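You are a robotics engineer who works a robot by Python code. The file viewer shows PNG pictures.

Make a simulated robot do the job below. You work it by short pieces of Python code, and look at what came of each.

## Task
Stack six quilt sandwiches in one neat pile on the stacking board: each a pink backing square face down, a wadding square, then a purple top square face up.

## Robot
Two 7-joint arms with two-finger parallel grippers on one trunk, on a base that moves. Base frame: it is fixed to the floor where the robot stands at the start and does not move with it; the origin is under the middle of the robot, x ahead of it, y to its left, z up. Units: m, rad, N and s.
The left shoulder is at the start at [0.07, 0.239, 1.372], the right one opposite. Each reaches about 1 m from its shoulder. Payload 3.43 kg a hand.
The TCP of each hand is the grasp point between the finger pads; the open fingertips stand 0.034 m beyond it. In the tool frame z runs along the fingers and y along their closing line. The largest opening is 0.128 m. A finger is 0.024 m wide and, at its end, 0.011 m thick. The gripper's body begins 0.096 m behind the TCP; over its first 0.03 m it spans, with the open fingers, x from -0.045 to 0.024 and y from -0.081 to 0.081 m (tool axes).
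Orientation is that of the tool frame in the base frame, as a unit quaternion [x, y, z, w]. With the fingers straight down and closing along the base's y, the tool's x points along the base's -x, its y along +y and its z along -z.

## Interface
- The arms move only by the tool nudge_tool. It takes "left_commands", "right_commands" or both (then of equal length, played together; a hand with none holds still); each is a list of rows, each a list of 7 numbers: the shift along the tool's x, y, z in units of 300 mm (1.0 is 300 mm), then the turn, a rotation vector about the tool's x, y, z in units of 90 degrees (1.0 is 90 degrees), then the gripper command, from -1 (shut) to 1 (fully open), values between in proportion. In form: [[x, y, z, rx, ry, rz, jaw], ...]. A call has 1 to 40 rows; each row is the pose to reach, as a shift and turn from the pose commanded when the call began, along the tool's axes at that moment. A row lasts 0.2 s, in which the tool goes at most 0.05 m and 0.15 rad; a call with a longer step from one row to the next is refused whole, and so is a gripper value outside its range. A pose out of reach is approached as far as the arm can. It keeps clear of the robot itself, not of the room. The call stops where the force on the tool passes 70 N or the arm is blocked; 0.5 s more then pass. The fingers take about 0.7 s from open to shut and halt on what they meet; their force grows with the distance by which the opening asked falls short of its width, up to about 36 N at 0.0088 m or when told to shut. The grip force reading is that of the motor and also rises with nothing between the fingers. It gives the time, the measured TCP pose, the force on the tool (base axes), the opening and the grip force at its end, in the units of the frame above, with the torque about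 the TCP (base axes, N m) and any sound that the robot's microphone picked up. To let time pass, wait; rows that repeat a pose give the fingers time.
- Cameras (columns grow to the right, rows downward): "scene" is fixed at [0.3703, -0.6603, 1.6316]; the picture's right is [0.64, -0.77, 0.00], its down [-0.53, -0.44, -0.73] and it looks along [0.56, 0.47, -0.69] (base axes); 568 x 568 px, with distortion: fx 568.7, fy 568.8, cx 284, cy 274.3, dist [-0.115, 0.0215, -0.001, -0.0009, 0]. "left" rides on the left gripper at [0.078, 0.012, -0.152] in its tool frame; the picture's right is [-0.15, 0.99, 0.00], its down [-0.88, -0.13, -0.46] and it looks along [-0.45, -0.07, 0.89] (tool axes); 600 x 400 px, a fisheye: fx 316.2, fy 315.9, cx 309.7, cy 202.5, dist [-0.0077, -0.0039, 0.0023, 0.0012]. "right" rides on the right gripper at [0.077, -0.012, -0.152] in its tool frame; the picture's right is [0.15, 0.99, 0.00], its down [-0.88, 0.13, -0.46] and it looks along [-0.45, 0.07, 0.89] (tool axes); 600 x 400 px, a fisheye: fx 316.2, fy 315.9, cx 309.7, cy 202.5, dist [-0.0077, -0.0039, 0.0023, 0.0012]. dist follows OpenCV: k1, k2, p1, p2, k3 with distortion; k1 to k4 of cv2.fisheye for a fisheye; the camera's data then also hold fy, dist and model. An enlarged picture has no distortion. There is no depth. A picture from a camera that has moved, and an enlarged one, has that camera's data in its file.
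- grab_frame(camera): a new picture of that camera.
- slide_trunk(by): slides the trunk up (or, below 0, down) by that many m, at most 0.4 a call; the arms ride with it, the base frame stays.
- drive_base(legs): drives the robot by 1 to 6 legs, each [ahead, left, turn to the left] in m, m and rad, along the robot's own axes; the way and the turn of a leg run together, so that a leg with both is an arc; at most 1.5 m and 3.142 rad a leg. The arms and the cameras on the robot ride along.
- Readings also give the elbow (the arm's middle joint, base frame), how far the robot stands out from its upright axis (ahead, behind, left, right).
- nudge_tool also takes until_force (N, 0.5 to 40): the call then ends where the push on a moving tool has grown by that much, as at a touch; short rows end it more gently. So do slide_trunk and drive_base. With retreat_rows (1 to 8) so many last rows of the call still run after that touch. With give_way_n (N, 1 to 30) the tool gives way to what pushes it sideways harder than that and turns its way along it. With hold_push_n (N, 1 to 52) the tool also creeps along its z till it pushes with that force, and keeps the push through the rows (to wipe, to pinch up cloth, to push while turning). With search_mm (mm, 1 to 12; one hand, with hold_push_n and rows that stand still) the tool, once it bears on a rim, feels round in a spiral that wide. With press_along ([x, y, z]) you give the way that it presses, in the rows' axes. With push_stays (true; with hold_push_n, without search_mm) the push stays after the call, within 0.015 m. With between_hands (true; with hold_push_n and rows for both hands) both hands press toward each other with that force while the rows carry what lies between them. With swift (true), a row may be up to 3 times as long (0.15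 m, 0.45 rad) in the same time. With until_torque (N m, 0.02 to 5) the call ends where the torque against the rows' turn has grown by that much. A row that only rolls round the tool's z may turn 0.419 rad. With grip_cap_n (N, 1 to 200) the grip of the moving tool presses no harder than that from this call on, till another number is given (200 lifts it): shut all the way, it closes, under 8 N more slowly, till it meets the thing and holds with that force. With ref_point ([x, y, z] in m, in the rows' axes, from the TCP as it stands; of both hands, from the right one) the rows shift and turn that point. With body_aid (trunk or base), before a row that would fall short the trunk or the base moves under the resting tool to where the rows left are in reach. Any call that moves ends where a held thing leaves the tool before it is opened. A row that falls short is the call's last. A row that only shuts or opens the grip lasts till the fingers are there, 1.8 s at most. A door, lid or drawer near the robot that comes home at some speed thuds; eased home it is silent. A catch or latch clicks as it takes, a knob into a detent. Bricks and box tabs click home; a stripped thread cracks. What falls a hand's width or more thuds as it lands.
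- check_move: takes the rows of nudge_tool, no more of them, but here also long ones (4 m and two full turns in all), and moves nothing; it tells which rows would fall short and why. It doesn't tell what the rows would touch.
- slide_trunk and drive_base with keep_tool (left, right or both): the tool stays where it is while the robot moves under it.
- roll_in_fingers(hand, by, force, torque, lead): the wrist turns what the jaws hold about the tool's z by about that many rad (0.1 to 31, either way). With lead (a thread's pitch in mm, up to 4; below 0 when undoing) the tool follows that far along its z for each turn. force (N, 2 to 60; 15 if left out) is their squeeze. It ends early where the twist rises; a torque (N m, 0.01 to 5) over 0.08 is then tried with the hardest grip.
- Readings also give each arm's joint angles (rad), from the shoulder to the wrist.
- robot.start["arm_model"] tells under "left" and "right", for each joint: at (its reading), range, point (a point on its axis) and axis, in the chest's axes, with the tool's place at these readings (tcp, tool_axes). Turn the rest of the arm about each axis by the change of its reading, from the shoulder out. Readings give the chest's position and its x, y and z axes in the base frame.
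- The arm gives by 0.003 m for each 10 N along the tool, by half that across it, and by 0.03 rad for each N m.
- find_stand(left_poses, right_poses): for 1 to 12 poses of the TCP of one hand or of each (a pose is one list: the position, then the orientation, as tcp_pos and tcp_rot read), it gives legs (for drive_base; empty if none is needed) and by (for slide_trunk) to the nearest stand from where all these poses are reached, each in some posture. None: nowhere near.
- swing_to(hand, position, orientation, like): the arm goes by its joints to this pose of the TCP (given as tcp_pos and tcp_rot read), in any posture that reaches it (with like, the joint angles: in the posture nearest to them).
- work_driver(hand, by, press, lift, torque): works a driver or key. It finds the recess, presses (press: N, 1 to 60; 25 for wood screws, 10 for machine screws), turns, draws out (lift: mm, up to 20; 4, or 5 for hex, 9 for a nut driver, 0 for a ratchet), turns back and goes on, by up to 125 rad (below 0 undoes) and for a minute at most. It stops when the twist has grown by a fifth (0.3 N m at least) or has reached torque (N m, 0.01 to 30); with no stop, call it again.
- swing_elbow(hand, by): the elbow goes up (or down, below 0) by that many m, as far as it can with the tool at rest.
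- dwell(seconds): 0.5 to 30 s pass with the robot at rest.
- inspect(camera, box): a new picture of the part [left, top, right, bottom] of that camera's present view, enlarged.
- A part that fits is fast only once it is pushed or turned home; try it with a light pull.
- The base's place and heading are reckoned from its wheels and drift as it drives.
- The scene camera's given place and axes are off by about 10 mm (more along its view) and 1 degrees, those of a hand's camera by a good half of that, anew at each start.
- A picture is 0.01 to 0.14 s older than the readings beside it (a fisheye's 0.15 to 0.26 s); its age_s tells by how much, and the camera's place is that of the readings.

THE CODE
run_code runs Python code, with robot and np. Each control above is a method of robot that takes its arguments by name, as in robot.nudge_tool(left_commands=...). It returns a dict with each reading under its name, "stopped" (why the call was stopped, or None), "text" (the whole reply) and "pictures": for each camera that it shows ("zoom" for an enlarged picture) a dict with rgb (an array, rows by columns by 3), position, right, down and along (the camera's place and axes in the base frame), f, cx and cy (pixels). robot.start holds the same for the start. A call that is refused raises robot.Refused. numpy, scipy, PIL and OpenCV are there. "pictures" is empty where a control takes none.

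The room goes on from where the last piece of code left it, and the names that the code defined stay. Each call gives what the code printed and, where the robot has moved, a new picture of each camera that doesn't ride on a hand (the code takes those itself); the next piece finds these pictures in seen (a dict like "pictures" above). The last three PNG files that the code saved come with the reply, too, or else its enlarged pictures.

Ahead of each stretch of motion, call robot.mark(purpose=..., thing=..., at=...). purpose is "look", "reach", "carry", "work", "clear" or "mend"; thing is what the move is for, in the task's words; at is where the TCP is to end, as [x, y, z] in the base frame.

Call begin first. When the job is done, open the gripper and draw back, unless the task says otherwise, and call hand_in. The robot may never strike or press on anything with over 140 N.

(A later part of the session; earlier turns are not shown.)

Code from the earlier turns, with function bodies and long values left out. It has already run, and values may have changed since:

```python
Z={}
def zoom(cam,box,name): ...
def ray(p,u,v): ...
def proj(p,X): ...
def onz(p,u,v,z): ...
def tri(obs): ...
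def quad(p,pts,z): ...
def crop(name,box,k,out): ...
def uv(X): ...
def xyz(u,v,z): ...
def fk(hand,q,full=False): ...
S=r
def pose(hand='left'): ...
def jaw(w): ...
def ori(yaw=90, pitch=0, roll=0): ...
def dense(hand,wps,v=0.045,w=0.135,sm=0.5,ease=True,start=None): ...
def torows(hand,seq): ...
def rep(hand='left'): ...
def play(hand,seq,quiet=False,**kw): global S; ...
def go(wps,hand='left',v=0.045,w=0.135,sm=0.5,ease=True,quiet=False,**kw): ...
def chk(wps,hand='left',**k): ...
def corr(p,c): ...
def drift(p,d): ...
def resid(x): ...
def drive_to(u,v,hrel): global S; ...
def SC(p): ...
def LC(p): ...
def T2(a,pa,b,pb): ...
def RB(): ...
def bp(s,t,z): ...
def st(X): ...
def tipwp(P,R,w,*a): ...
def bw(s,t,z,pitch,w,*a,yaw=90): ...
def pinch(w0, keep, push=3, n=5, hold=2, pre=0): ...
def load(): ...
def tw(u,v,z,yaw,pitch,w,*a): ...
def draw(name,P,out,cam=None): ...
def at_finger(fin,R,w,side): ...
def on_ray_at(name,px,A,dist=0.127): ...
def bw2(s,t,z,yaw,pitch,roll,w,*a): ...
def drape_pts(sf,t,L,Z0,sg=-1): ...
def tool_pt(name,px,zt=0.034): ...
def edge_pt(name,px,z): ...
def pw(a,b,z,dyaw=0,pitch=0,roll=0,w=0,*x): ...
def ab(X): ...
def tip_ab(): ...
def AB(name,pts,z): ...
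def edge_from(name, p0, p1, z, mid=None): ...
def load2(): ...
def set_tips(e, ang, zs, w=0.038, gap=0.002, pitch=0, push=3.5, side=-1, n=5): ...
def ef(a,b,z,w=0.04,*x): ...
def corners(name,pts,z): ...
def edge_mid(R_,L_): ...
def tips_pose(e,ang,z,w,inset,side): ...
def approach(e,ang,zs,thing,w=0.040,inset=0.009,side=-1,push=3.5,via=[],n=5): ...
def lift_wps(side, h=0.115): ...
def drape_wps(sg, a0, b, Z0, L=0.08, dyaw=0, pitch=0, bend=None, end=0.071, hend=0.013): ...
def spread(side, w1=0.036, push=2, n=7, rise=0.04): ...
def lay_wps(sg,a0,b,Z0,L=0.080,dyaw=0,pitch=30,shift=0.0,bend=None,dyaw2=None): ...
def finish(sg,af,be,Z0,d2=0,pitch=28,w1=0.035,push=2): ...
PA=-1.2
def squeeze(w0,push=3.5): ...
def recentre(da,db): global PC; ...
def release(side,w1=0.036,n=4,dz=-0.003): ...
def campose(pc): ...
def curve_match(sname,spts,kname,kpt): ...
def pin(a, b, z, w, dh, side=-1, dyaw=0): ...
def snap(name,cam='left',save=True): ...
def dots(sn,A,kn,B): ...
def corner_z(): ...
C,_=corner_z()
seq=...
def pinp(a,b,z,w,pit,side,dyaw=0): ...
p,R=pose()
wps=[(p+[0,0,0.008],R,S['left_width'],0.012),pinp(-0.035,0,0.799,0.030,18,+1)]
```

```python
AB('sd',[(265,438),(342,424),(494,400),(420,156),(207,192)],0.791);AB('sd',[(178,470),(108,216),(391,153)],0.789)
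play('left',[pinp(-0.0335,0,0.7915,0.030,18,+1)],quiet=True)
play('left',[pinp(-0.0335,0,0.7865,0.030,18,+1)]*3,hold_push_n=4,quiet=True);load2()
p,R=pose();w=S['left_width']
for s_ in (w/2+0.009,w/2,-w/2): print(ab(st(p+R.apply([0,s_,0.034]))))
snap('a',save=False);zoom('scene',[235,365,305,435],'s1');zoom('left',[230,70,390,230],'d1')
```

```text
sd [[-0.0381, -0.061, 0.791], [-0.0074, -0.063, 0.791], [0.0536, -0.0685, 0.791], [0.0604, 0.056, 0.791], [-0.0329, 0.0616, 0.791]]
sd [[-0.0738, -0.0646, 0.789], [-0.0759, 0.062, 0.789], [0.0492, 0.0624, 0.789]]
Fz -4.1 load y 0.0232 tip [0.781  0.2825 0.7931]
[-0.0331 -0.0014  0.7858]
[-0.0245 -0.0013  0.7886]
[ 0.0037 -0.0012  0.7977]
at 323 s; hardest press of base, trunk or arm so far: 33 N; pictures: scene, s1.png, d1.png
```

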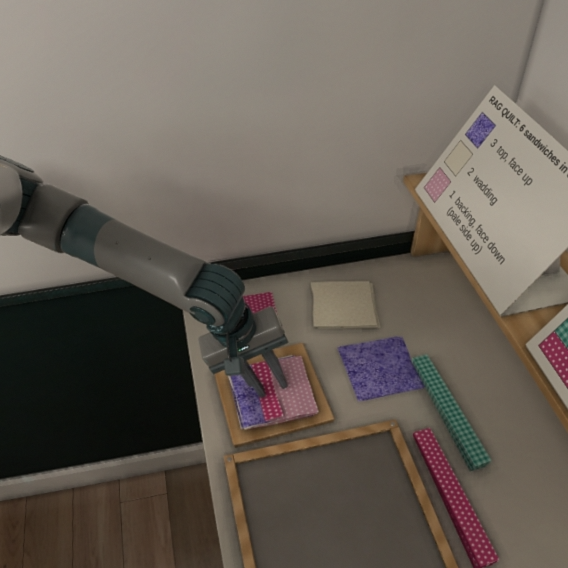

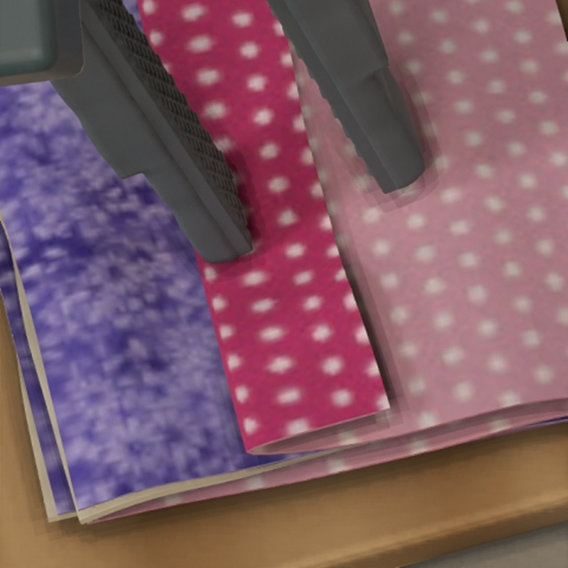

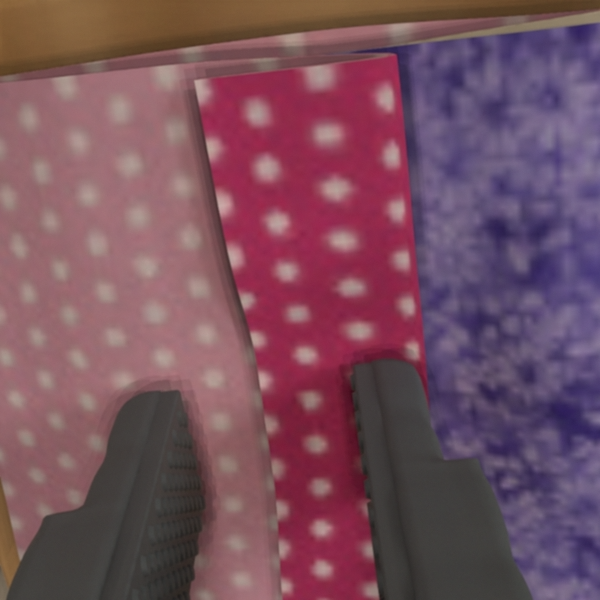

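```python
edg=[(289,42),(298,90),(306,130),(317,175),(329,215),(340,255),(353,295),(366,335),(378,372),(389,407)]
for k in [(195,80),(206,150),(218,204),(230,258),(241,299),(251,341),(258,381),(265,421),(271,465),(276,510)]: curve_match('s1',edg,'d1',k)
dots('s1',[(342,397),(333,367),(322,333),(312,303),(305,275),(296,250),(287,217),(278,184),(269,150)],'d1',[(258,111),(267,167),(277,222),(287,270),(298,313),(306,354),(311,399),(316,443),(321,487)])
dots('s1',[(426,420),(416,385),(408,351),(399,315),(390,281),(381,247),(373,215)],'d1',[(168,77),(176,133),(183,186),(191,236),(198,285),(206,332),(215,377)])
```

```text
(195, 80) [387. 399.] [-0.0085 -0.0635  0.8027] [0.0, 0.0]
(206, 150) [373. 355.] [-0.0088 -0.0532  0.8039] [0.0, 0.0]
(218, 204) [363. 325.] [-0.0086 -0.0445  0.8027] [0.0, 0.0]
(230, 258) [352. 292.] [-0.0085 -0.0353  0.8014] [0.0, 0.0]
(241, 299) [344. 268.] [-0.0081 -0.0274  0.7989] [0.0, 0.0]
(251, 341) [337. 243.] [-0.0075 -0.0189  0.7963] [0.0, 0.0]
(258, 381) [329. 214.] [-0.0073 -0.0111  0.796 ] [0.0001, 0.0001]
(265, 421) [320. 185.] [-0.0072 -0.003   0.7956] [0.0001, 0.0001]
(271, 465) [311. 152.] [-0.0068  0.0062  0.7955] [0.0001, 0.0001]
(276, 510) [303. 117.] [-0.006   0.0161  0.795 ] [0.0001, 0.0001]
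[-0.0164 -0.0575  0.7981] 0.0003 | [-0.016  -0.0486  0.7963] 0.0005 | [-0.016  -0.0396  0.7958] 0.0004 | [-0.0161 -0.0311  0.7949] 0.0004 | [-0.0156 -0.0223  0.7923] 0.0001 | [-0.0154 -0.0141  0.7903] 0.0003 | [-0.0152 -0.0054  0.7907] 0.0003 | [-0.0151  0.0033  0.7911] 0.0003 | [-0.0148  0.0124  0.7914] 0.0003 | 
[ 0.0005 -0.0636  0.7918] 0.0005 | [ 0.0007 -0.0548  0.792 ] 0.0006 | [ 0.0014 -0.046   0.7918] 0.0006 | [ 0.0016 -0.0374  0.7924] 0.0004 | [ 0.002  -0.0287  0.7926] 0.0004 | [ 0.0023 -0.0198  0.7926] 0.0003 | [ 0.003  -0.0103  0.7911] 0.0002 |
at 323 s; hardest press of base, trunk or arm so far: 33 N; pictures: none, as the robot has not moved
```

```python
wps=[pinp(-0.0345,0,0.7935,0.030,16,+1)+(0.012,),pinp(-0.0495,0,0.7945,0.0305,3,+1)+(0.015,),pinp(-0.0495,0,0.7905,0.0305,3,+1)+(0.01,)]
go(wps,sm=0.25,quiet=True)
play('left',[pinp(-0.0495,0,0.786,0.0305,3,+1)]*3,hold_push_n=3,quiet=True);load2()
def fingers():
    p,R=pose();w=S['left_width']
    print('near out/in, far in',[ab(st(p+R.apply([0,s_,0.034]))).round(4).tolist() for s_ in (w/2+0.009,w/2,-w/2)])
fingers()
snap('a',save=False);zoom('scene',[235,365,305,435],'s1');zoom('left',[230,70,390,230],'d1')
```

```text
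Fz -3.0 load y 0.0098 tip [0.7671 0.2824 0.7858]
near out/in, far in [[-0.0482, -0.0003, 0.7846], [-0.0392, -0.0003, 0.7851], [-0.0092, -0.0006, 0.7866]]
at 325 s; hardest press of base, trunk or arm so far: 33 N; pictures: scene, s1.png, d1.png
```

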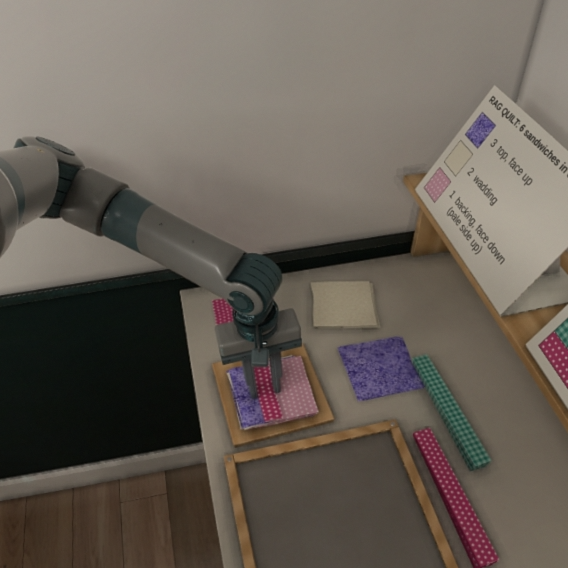

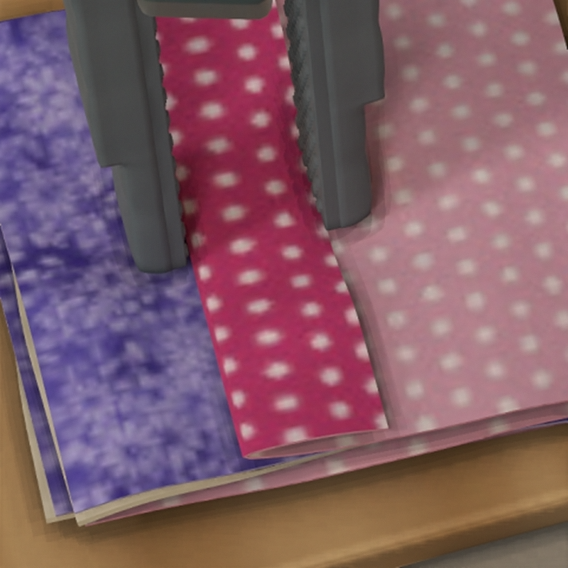

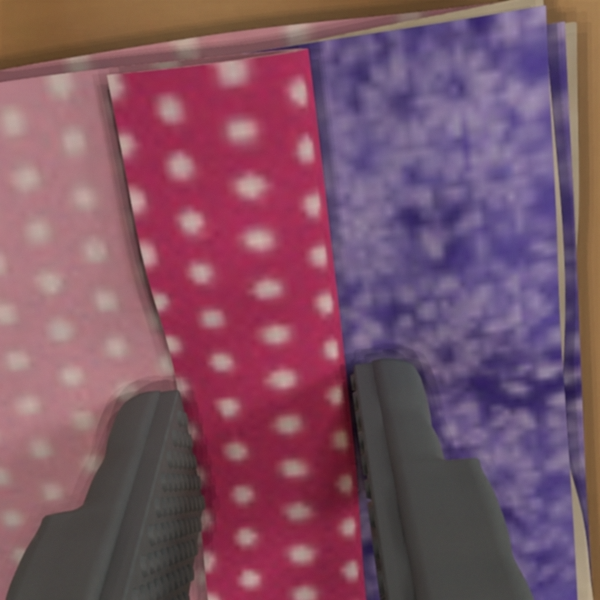

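```python
p,R=pose();C=ab(st(p+R.apply([0,S['left_width']/2+0.009,0.034])))
play('left',[pinp(C[0]+da,C[1],C[2],w,pt,+1) for da,w,pt in [(0.001,0.0245,3),(0.001,0.019,4)]],hold_push_n=3,quiet=True);load2();fingers()
snap('a',save=False);zoom('scene',[235,365,305,435],'s1');zoom('left',[230,70,390,230],'d1')
```

```text
Fz -1.7 load y -0.0117 tip [0.7636 0.2847 0.7869]
near out/in, far in [[-0.046, 0.002, 0.7855], [-0.037, 0.002, 0.7862], [-0.0181, 0.0021, 0.7876]]
at 326 s; hardest press of base, trunk or arm so far: 33 N; pictures: scene, s1.png, d1.png
```

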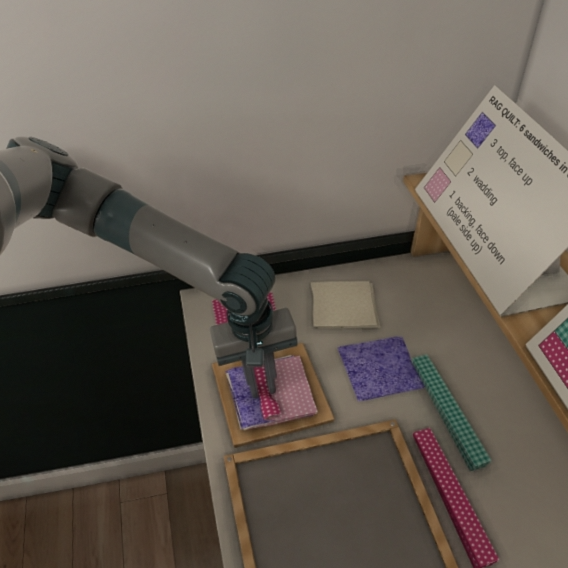

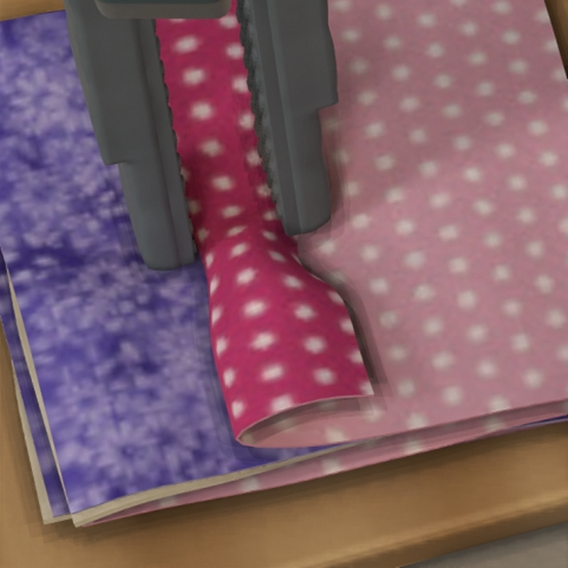

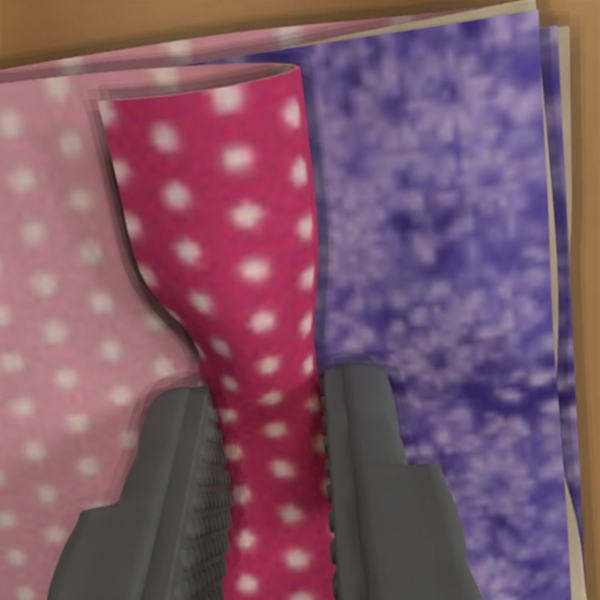

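```python
play('left',[pinp(-0.046,0.002,0.7885,0.0175,7,+1),pinp(-0.046,0.002,0.7895,0.014,8,+1)],quiet=True);fingers()
snap('a',save=False);zoom('scene',[235,365,305,435],'s1');zoom('left',[230,70,390,230],'d1')
```

```text
near out/in, far in [[-0.0465, 0.0012, 0.7863], [-0.0376, 0.0013, 0.7876], [-0.024, 0.0013, 0.7895]]
at 327 s; hardest press of base, trunk or arm so far: 33 N; pictures: scene, s1.png, d1.png
```

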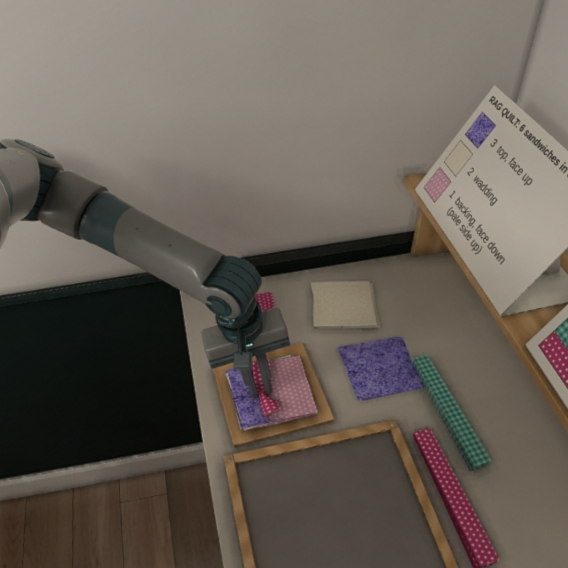

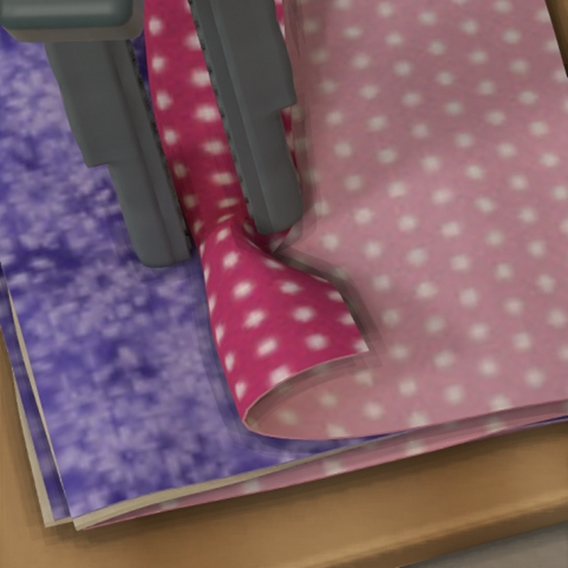

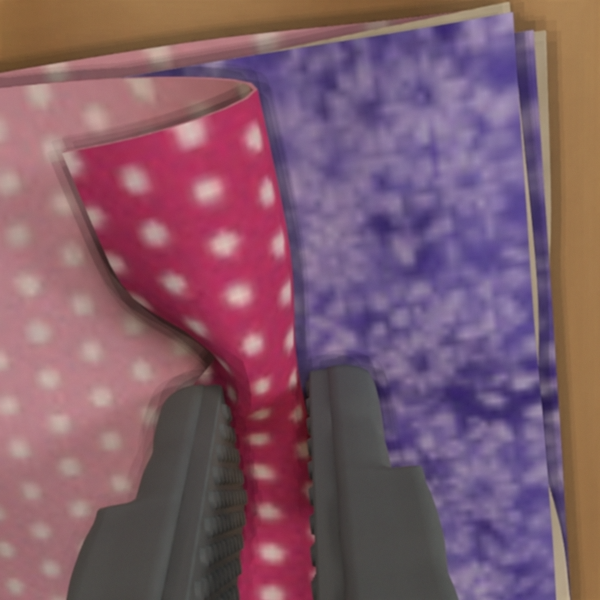

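```python
play('left',[pinp(-0.0465,0.0012,0.7895,0.0105,8,+1),pinp(-0.0455,0.0012,0.790,0.0,8,+1)],quiet=True);fingers();print(S['left_width'])
snap('a',save=False);zoom('scene',[235,365,305,435],'s1');zoom('left',[230,70,390,230],'d1')
```

```text
near out/in, far in [[-0.0453, -0.0008, 0.7935], [-0.0364, -0.0009, 0.7948], [-0.0344, -0.0009, 0.7951]]
0.002
at 328 s; hardest press of base, trunk or arm so far: 33 N; pictures: scene, s1.png, d1.png
```

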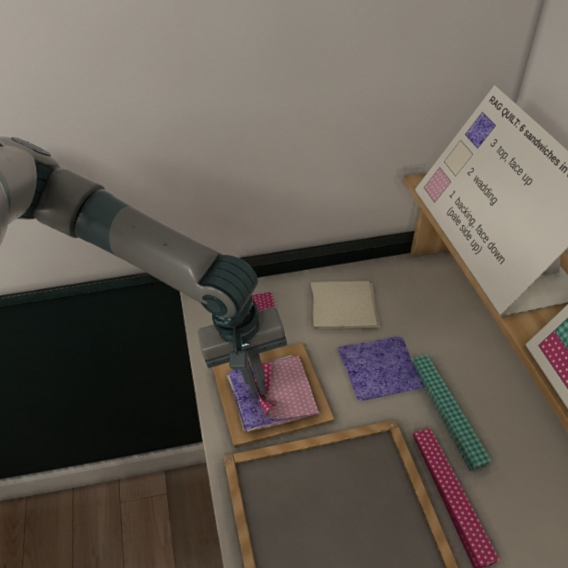

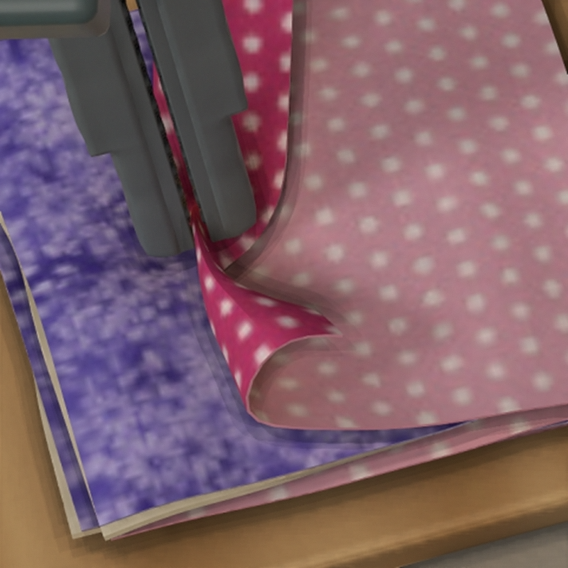

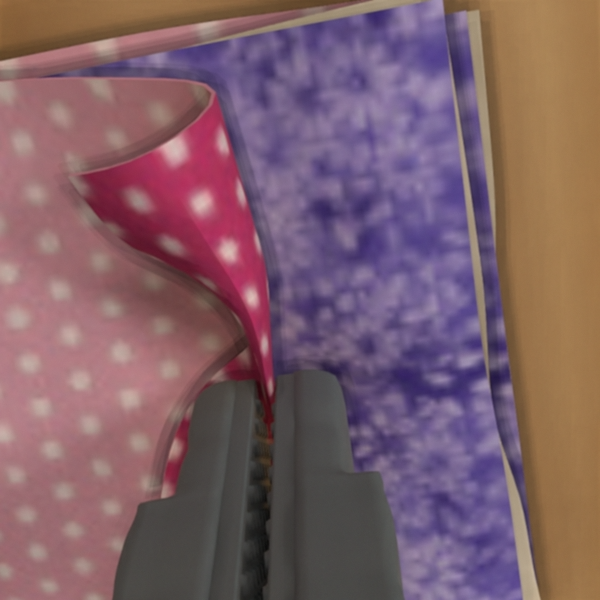

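```python
zoom('scene',[205,320,335,450],'sd');zoom('left',[170,40,450,320],'d')
```

```text
at 328 s; hardest press of base, trunk or arm so far: 33 N; pictures: sd.png, d.png
```

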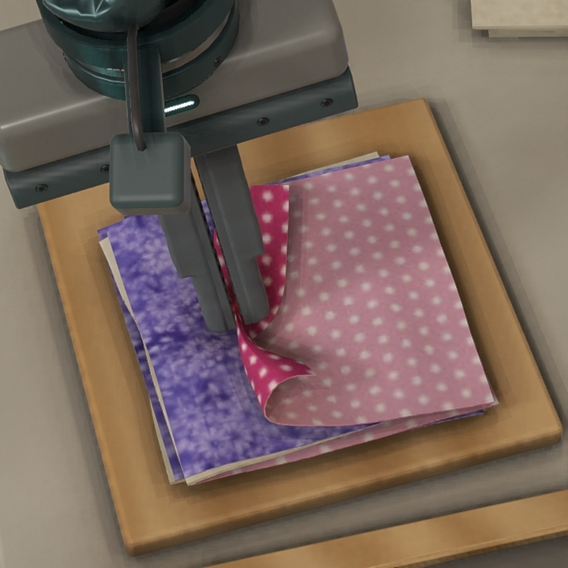

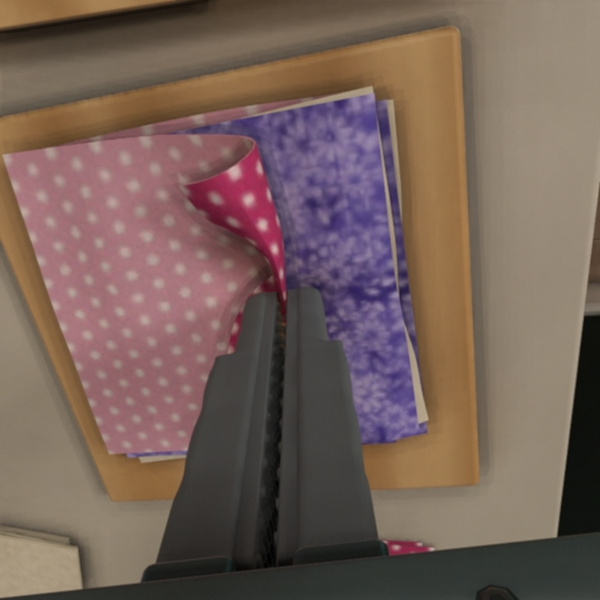

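```python
AB('sd',[(185,480),(108,226),(388,155)],0.789);AB('sd',[(493,402),(408,156)],0.790)
go([pw(-0.038,0,0.812,0,5,0,0,0.012)],sm=0.25,quiet=True)
snap('a',save=False);zoom('scene',[205,320,335,450],'sd');zoom('left',[170,40,450,320],'d');print(tip_ab())
```

```text
sd [[-0.0722, -0.0696, 0.789], [-0.077, 0.0568, 0.789], [0.0476, 0.0617, 0.789]]
sd [[0.0532, -0.0687, 0.79], [0.0556, 0.0581, 0.79]]
reading was stale by 0.0027
[-0.04    0.0015  0.8098]
at 329 s; hardest press of base, trunk or arm so far: 33 N; pictures: scene, sd.png, d.png
```

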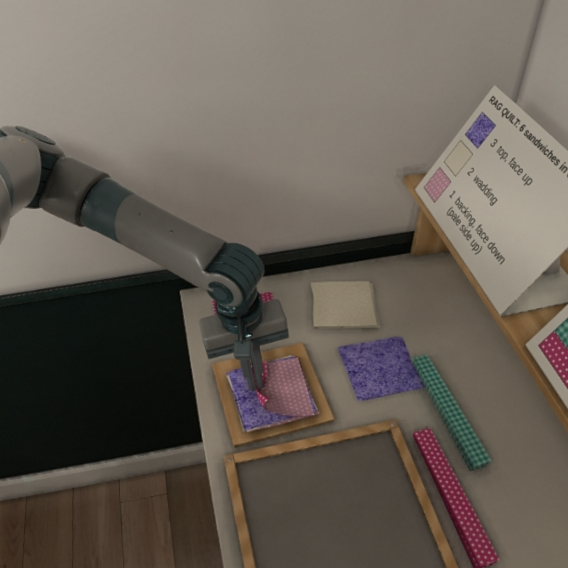

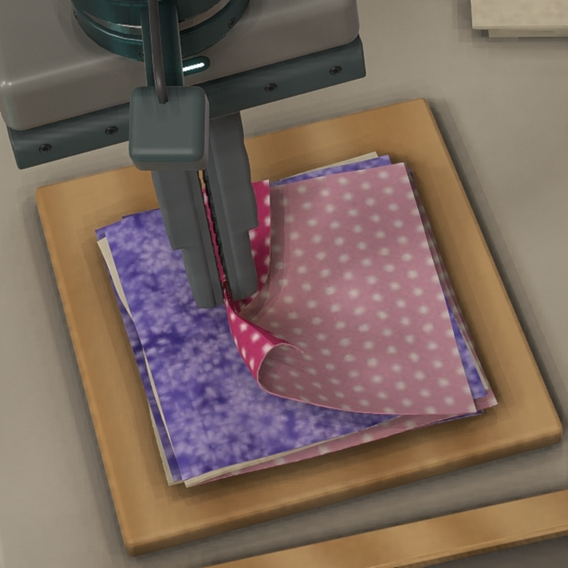

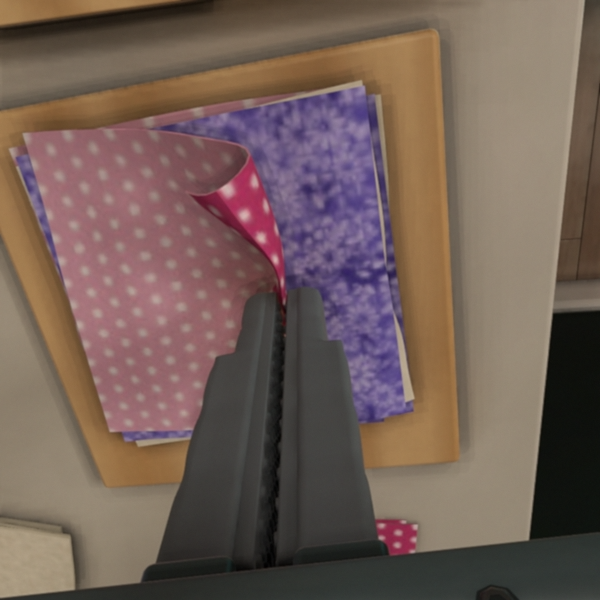

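```python
K=corners('sk',[(107,427),(70,171),(405,124),(469,374),(483,370)],0.764)
wps=[pw(-0.025,0,0.84,0,0,0,0,0.022),pw(0.015,0,0.885,0,0,0,0,0.03),pw(0.03,0.03,0.905,0,0,0,0,0.035),tw(0.815,0.44,0.895,90,0,0),tw(0.822,0.483,0.875,91,0,0)]
robot.mark(purpose='mend',thing='pink backing square 4',at=list(tw(0.755,0.483,0.785,91,30,0)[0]))
chk(wps,v=0.038);go(wps,v=0.038)
snap('a',save=False);zoom('scene',[235,255,335,355],'sh');zoom('left',[210,40,390,220],'h');zoom('scene',[205,320,335,450],'sd')
```

```text
[[0.7001, 0.4233, 0.764], [0.701, 0.5479, 0.764], [0.8278, 0.5472, 0.764], [0.8272, 0.4217, 0.764], [0.8324, 0.4225, 0.764]] [0.1323, 0.1246, 0.1268, 0.1254, 0.0052]
every row is in reach
left t 331.9 stop None tcp [0.8216 0.483  0.9105] z-axis [-0.0018 -0.0036 -1.    ] y [-0.9999 -0.0157  0.0018] F [ 1.419   0.4432 -0.3   ] w 0.0021 g 4.5 elbow [0.4934 0.4611 1.2387] q [-0.747, 1.162, 0.539, 1.546, 1.274, -1.323, 1.616] []
at 333 s; hardest press of base, trunk or arm so far: 33 N; pictures: scene, sh.png, h.png, sd.png
```

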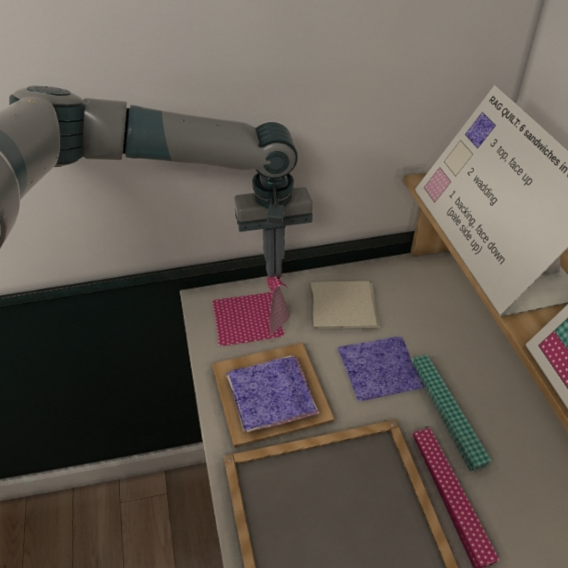

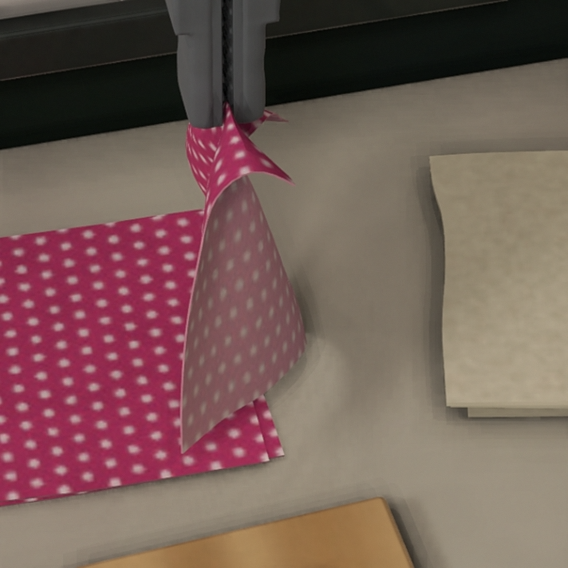

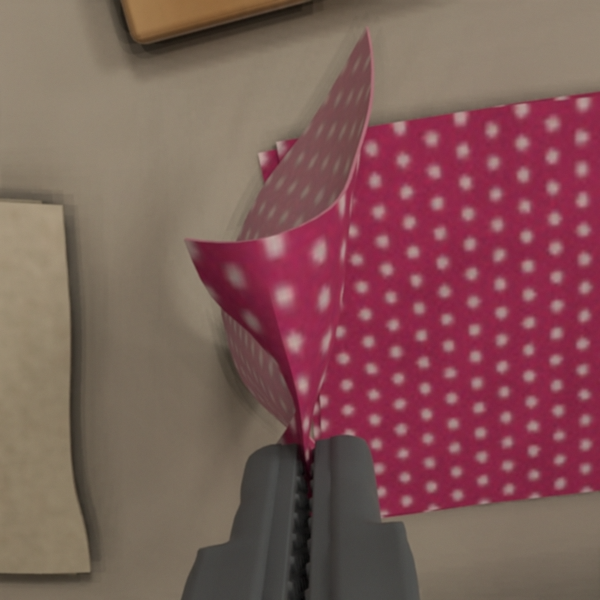

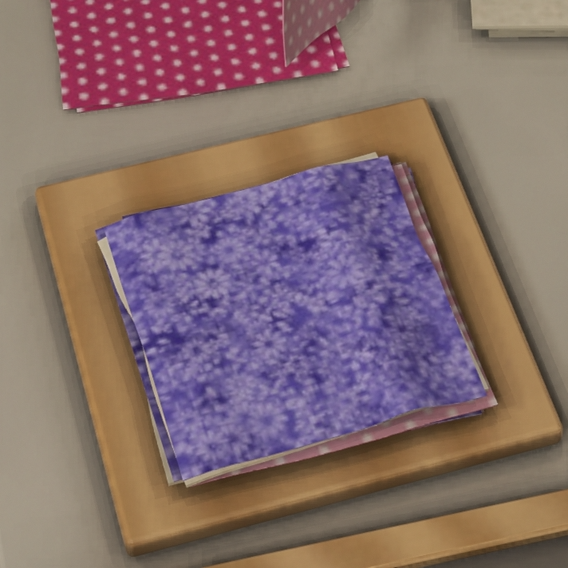

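```python
T2('sh',(184,453),'h',(368,28));T2('sh',(293,182),'h',(185,239));
def curve_match_uv(sname,spts,kname,kpt):
    from scipy.interpolate import interp1d
    t=np.linspace(0,len(spts)-1,200);Q=interp1d(np.arange(len(spts)),np.array(spts,float),axis=0)(t)
    best=min(((tri([(SC(Z[sname]),*q),(LC(Z[kname]),*kpt)]),q) for q in Q),key=lambda x:x[0][1][0])
    print(kpt,best[1].round(),uv(best[0][0]).round(4),best[0][1])
bot=[(184,453),(220,425),(258,398),(285,375),(303,352),(306,335)]
for k in [(330,90),(290,150),(255,200)]: curve_match_uv('sh',bot,'h',k)
p,R=pose();print(uv(p+R.apply([0,0,0.034])))
zoom('left',[250,110,350,210],'h2');zoom('scene',[255,265,315,345],'sh2')
AB('sd',[(185,480),(106,226),(388,155),(488,394)],0.789);AB('sd',[(187,486),(97,240),(376,153)],0.787);AB('sd',[(497,405),(405,164)],0.784);AB('sd',[(95,231),(178,485)],0.783)
```

```text
[0.7956 0.3965 0.8042] [0.0026, 0.0026]
[0.8366 0.4266 0.8946] [0.0006, 0.0006]
(330, 90) [225. 421.] [0.8091 0.4081 0.804 ] [0.0, 0.0]
(290, 150) [254. 401.] [0.8215 0.4209 0.7973] [0.0, 0.0]
(255, 200) [281. 379.] [0.8332 0.4323 0.7936] [0.0, 0.0]
[0.8216 0.4829 0.8765]
sd [[-0.0722, -0.0696, 0.789], [-0.0778, 0.0571, 0.789], [0.0476, 0.0617, 0.789], [0.0526, -0.064, 0.789]]
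sd [[-0.0718, -0.0711, 0.787], [-0.0827, 0.0525, 0.787], [0.0434, 0.0657, 0.787]]
sd [[0.0557, -0.0668, 0.784], [0.0545, 0.0588, 0.784]]
sd [[-0.0823, 0.0602, 0.783], [-0.0747, -0.0674, 0.783]]
at 333 s; hardest press of base, trunk or arm so far: 33 N; pictures: h2.png, sh2.png
```

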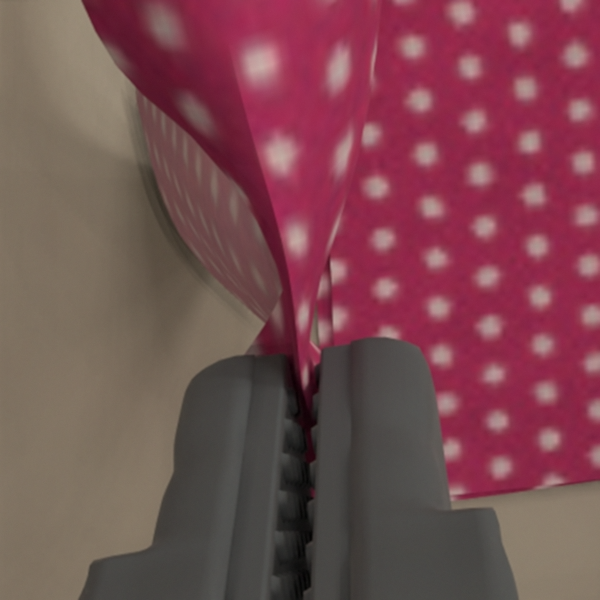

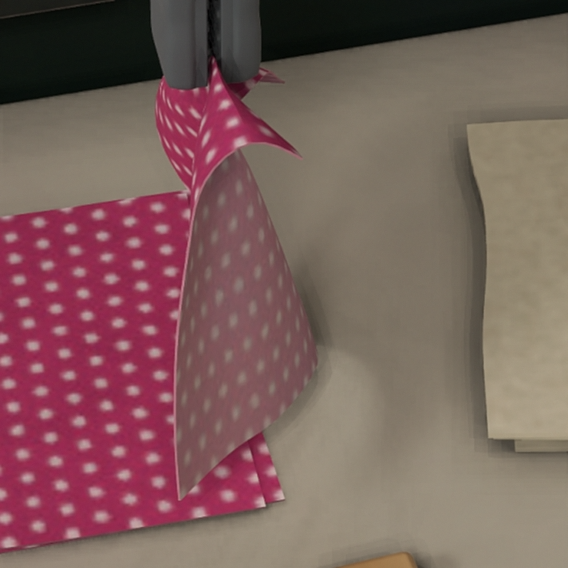

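```python
wps=[tw(0.820,0.484,0.862,91,0,0,0.014),tw(0.808,0.485,0.843,91,0,0,0.016),tw(0.785,0.486,0.820,91,4,0,0.022),tw(0.755,0.487,0.800,91,10,0,0.022)]
go(wps,sm=0.35)
snap('a',save=False);zoom('scene',[200,265,310,375],'sk');zoom('left',[170,40,450,320],'d')
```

```text
left t 334.8 stop None tcp [0.7502 0.486  0.8335] z-axis [ 0.1763  0.0026 -0.9843] y [-0.9842 -0.0164 -0.1763] F [0.4387 0.581  0.5   ] w 0.0023 g 4.6 elbow [0.3961 0.4371 1.1931] q [-0.869, 0.911, 0.588, 1.614, 1.129, -1.052, 1.524] []
at 335 s; hardest press of base, trunk or arm so far: 33 N; pictures: scene, sk.png, d.png
```

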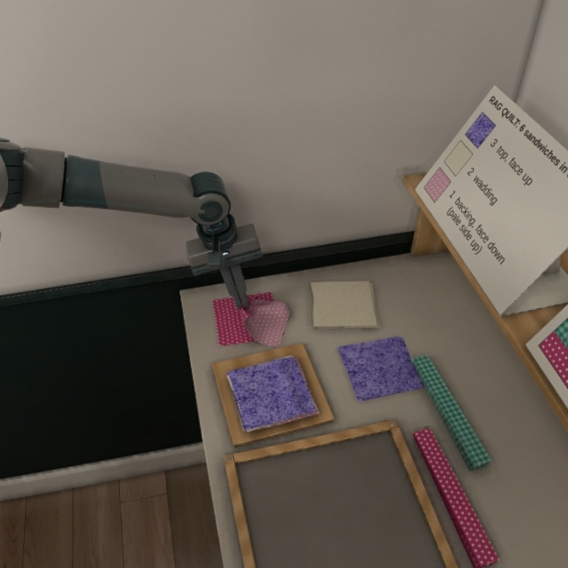

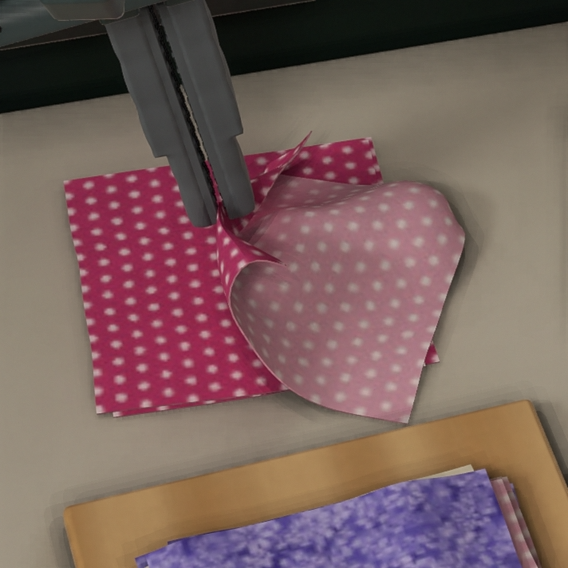

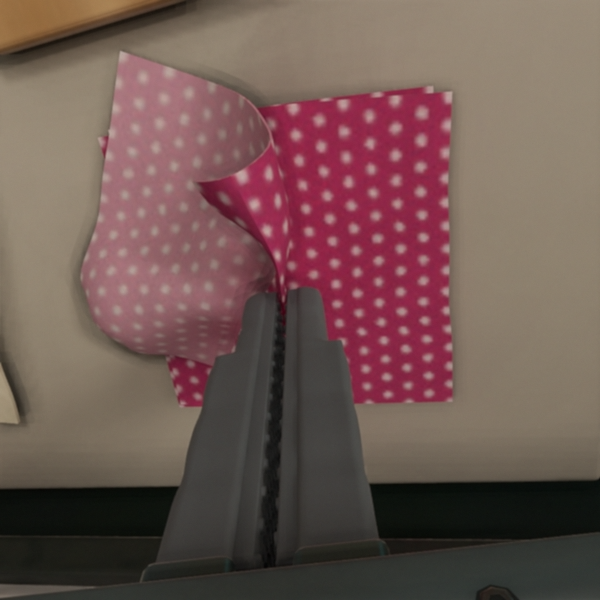

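```python
wps=[tw(0.735,0.485,0.796,91,10,0,0.02),tw(0.712,0.483,0.794,91,10,0,0.02)]
go(wps,sm=0.3)
snap('a',save=False);zoom('scene',[185,265,295,375],'sk');zoom('left',[150,30,450,330],'d')
```

```text
left t 336.0 stop None tcp [0.7066 0.484  0.8252] z-axis [ 0.1763  0.0026 -0.9843] y [-0.9842 -0.0164 -0.1763] F [0.117  1.3403 0.2   ] w 0.0023 g 4.6 elbow [0.3533 0.4208 1.1828] q [-0.925, 0.808, 0.656, 1.672, 1.093, -1.065, 1.473] []
at 336 s; hardest press of base, trunk or arm so far: 33 N; pictures: scene, sk.png, d.png
```

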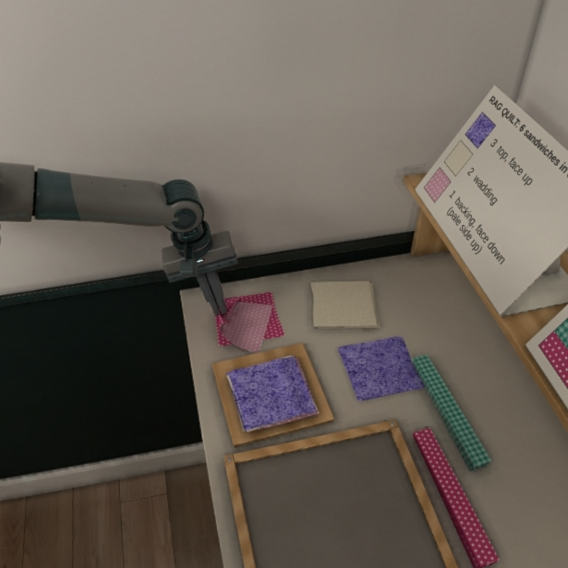

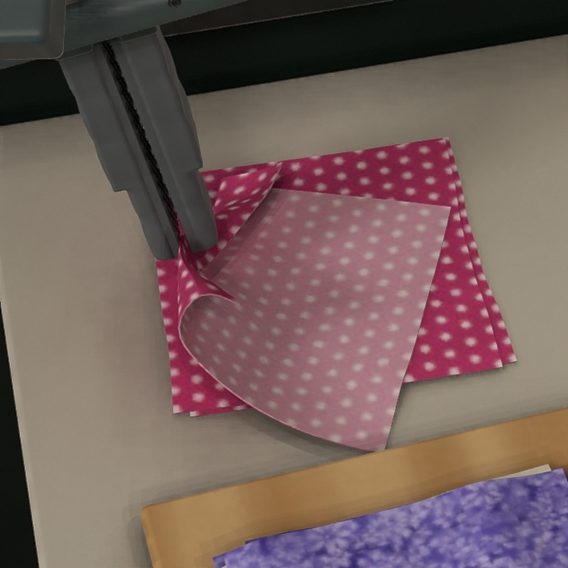

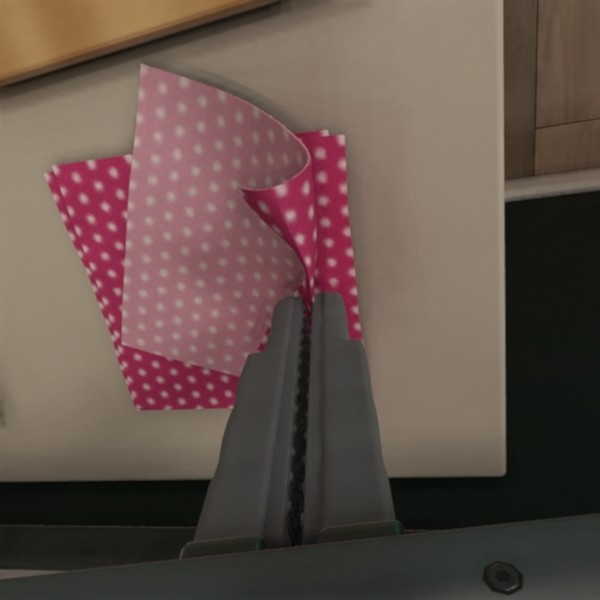

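```python
Q=corners('sk',[(383,452),(450,207)],0.765);Q=corners('d',[(141,65),(121,345)],0.765)
wps=[tw(0.707,0.483,0.780,91,12,0,0.012),tw(0.702,0.483,0.780,91,12,0.034,0.005),tw(0.700,0.480,0.815,88,8,0.040,0.02)]
go(wps,sm=0.25,quiet=True)
snap('a',save=False);zoom('scene',[185,265,295,375],'sk');zoom('left',[150,30,450,330],'d')
```

```text
[[0.7743, 0.3884, 0.765], [0.8222, 0.5072, 0.765]] [0.1281, 0.1281]
[[0.7727, 0.3891, 0.765], [0.822, 0.507, 0.765]] [0.1278, 0.1278]
at 338 s; hardest press of base, trunk or arm so far: 33 N; pictures: scene, sk.png, d.png
```

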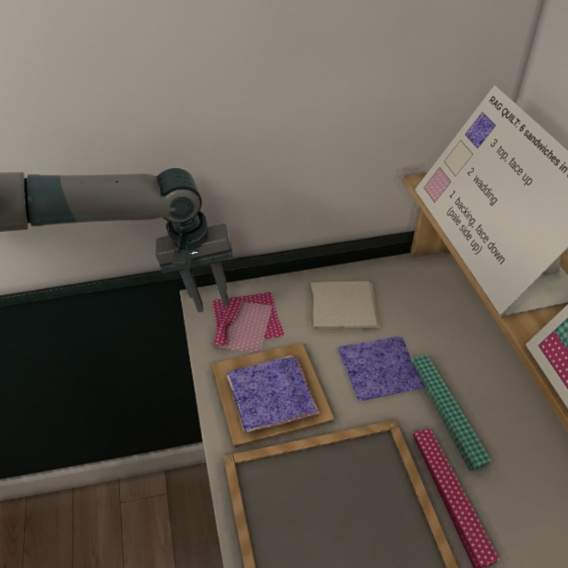

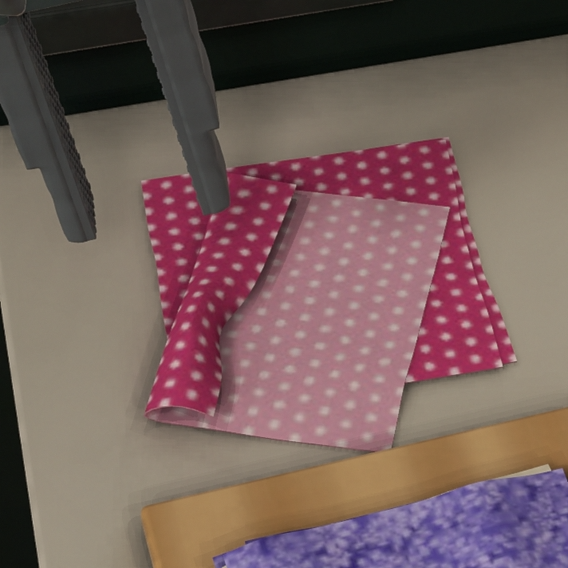

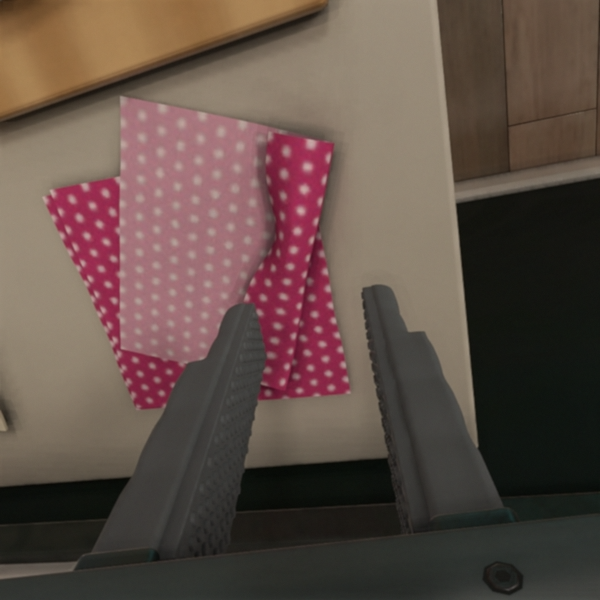

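```python
Q=corners('sk',[(389,450),(448,207)],0.765);Q1=corners('d',[(121,97),(120,347)],0.765)
e,ang=edge_mid((Q[0]+Q1[0])/2,(Q[1]+Q1[1])/2);print(e,ang)
approach(e[:2],ang,0.763,'pink backing square 4',w=0.038,inset=0.0095,side=-1,push=3.5)
snap('a',save=False);zoom('left',[170,40,450,320],'d');zoom('scene',[195,265,305,375],'sk')
```

```text
[[0.7767, 0.3889, 0.765], [0.8214, 0.5074, 0.765]] [0.1266, 0.1266]
[[0.7764, 0.388, 0.765], [0.8235, 0.5058, 0.765]] [0.1269, 0.1269]
[0.7995 0.4475 0.765 ] -21.24208112283783
every row is in reach
left t 340.9 stop None tcp [0.7727 0.4582 0.7963] z-axis [-0.0012 -0.0016 -1.    ] y [-0.9293  0.3694  0.0005] F [-1.5011  0.4966  2.5   ] w 0.0386 g 0.1 elbow [0.4573 0.4251 1.1558] q [-0.595, 0.944, 0.365, 1.499, 1.059, -1.244, 1.178] []
Fz -2.5 load y -0.0236 tip [0.7727 0.4582 0.7623]
at 341 s; hardest press of base, trunk or arm so far: 33 N; pictures: scene, d.png, sk.png
```

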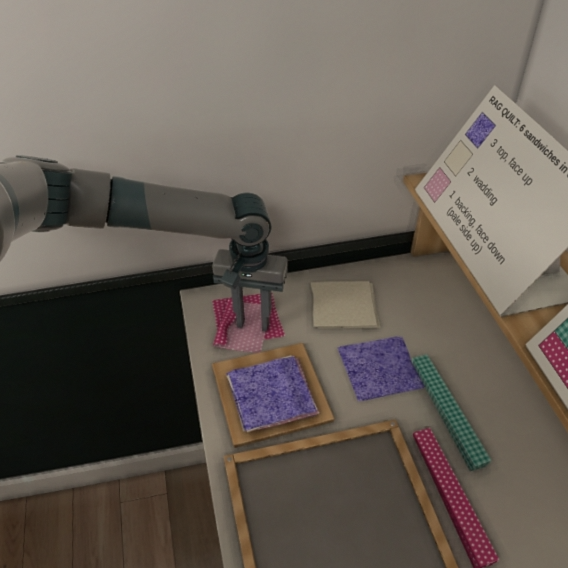

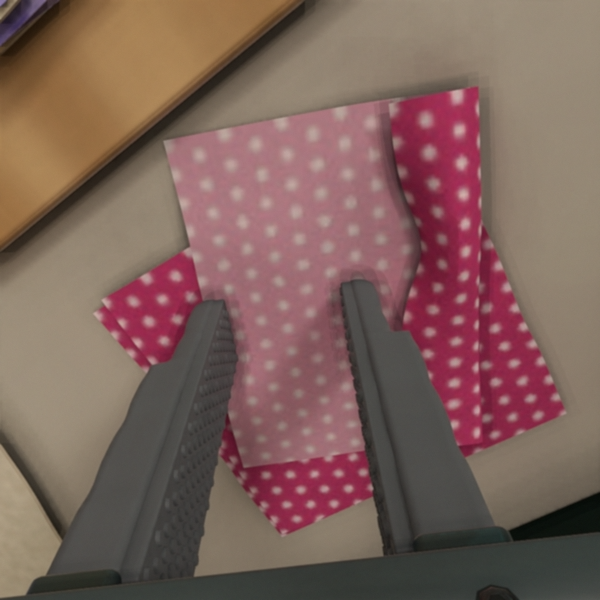

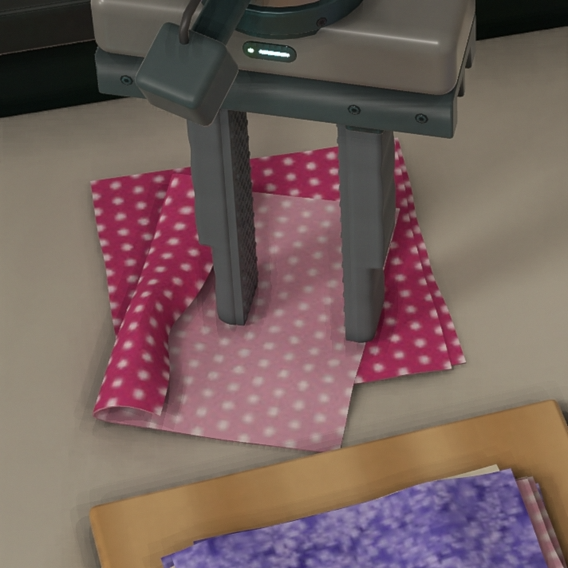

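```python
squeeze(0.038,3.5);print(S['left_width'])
snap('a',save=False);zoom('left',[170,40,450,320],'d');zoom('scene',[195,265,305,375],'sk')
```

```text
left t 342.9 stop None tcp [0.7724 0.4581 0.7964] z-axis [-0.004 -0.002 -1.   ] y [-0.9309  0.3653  0.003 ] F [-0.1215  0.6597  3.3   ] w 0.0021 g 35.9 elbow [0.4573 0.4251 1.1558] q [-0.593, 0.946, 0.363, 1.499, 1.061, -1.248, 1.18] []
Fz -3.3 load y -0.0028 tip [0.7723 0.458  0.7624]
0.0021
at 343 s; hardest press of base, trunk or arm so far: 33 N; pictures: scene, d.png, sk.png
```

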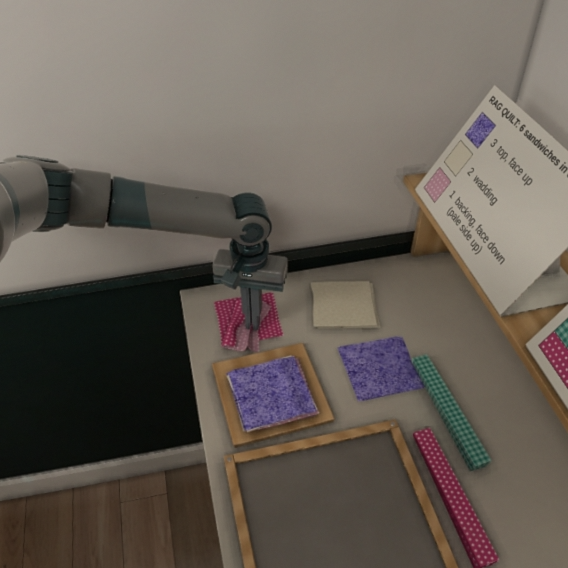

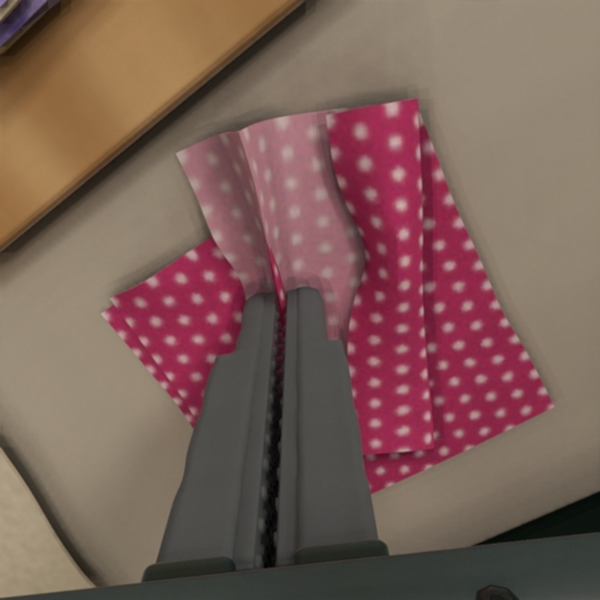

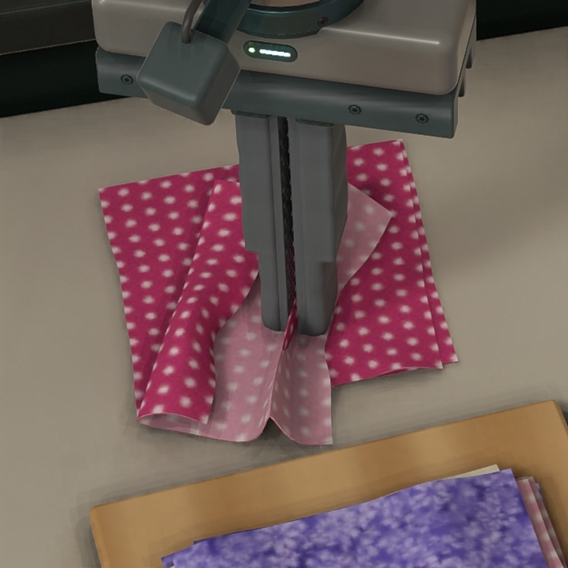

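```python
recentre(-0.012,-0.003);PA+=2.3
Z0=0.7895
wps=lift_wps(-1,0.130)+[pw(-0.045,0,Z0+0.10,0)]
robot.mark(purpose='carry',thing='pink backing square 4',at=list(pw(0.03,0,Z0,0)[0]))
chk(wps,v=0.038);go(wps,v=0.038)
snap('a',save=False);zoom('scene',[200,335,300,435],'sh');zoom('left',[240,40,400,200],'h');zoom('scene',[200,270,300,370],'sk');print(tip_ab())
```

```text
[-0.0008 -0.0126]
every row is in reach
left t 346.0 stop None tcp [0.7327 0.2752 0.9203] z-axis [ 0.0016  0.0037 -1.    ] y [-0.9944 -0.1059 -0.002 ] F [-0.441  0.419 -0.6  ] w 0.0021 g 36.2 elbow [0.4197 0.4085 1.1333] q [-0.641, 0.836, 0.476, 2.232, 0.937, -1.696, 2.162] []
[-0.047  -0.0003  0.8863]
at 346 s; hardest press of base, trunk or arm so far: 33 N; pictures: scene, sh.png, h.png, sk.png
```

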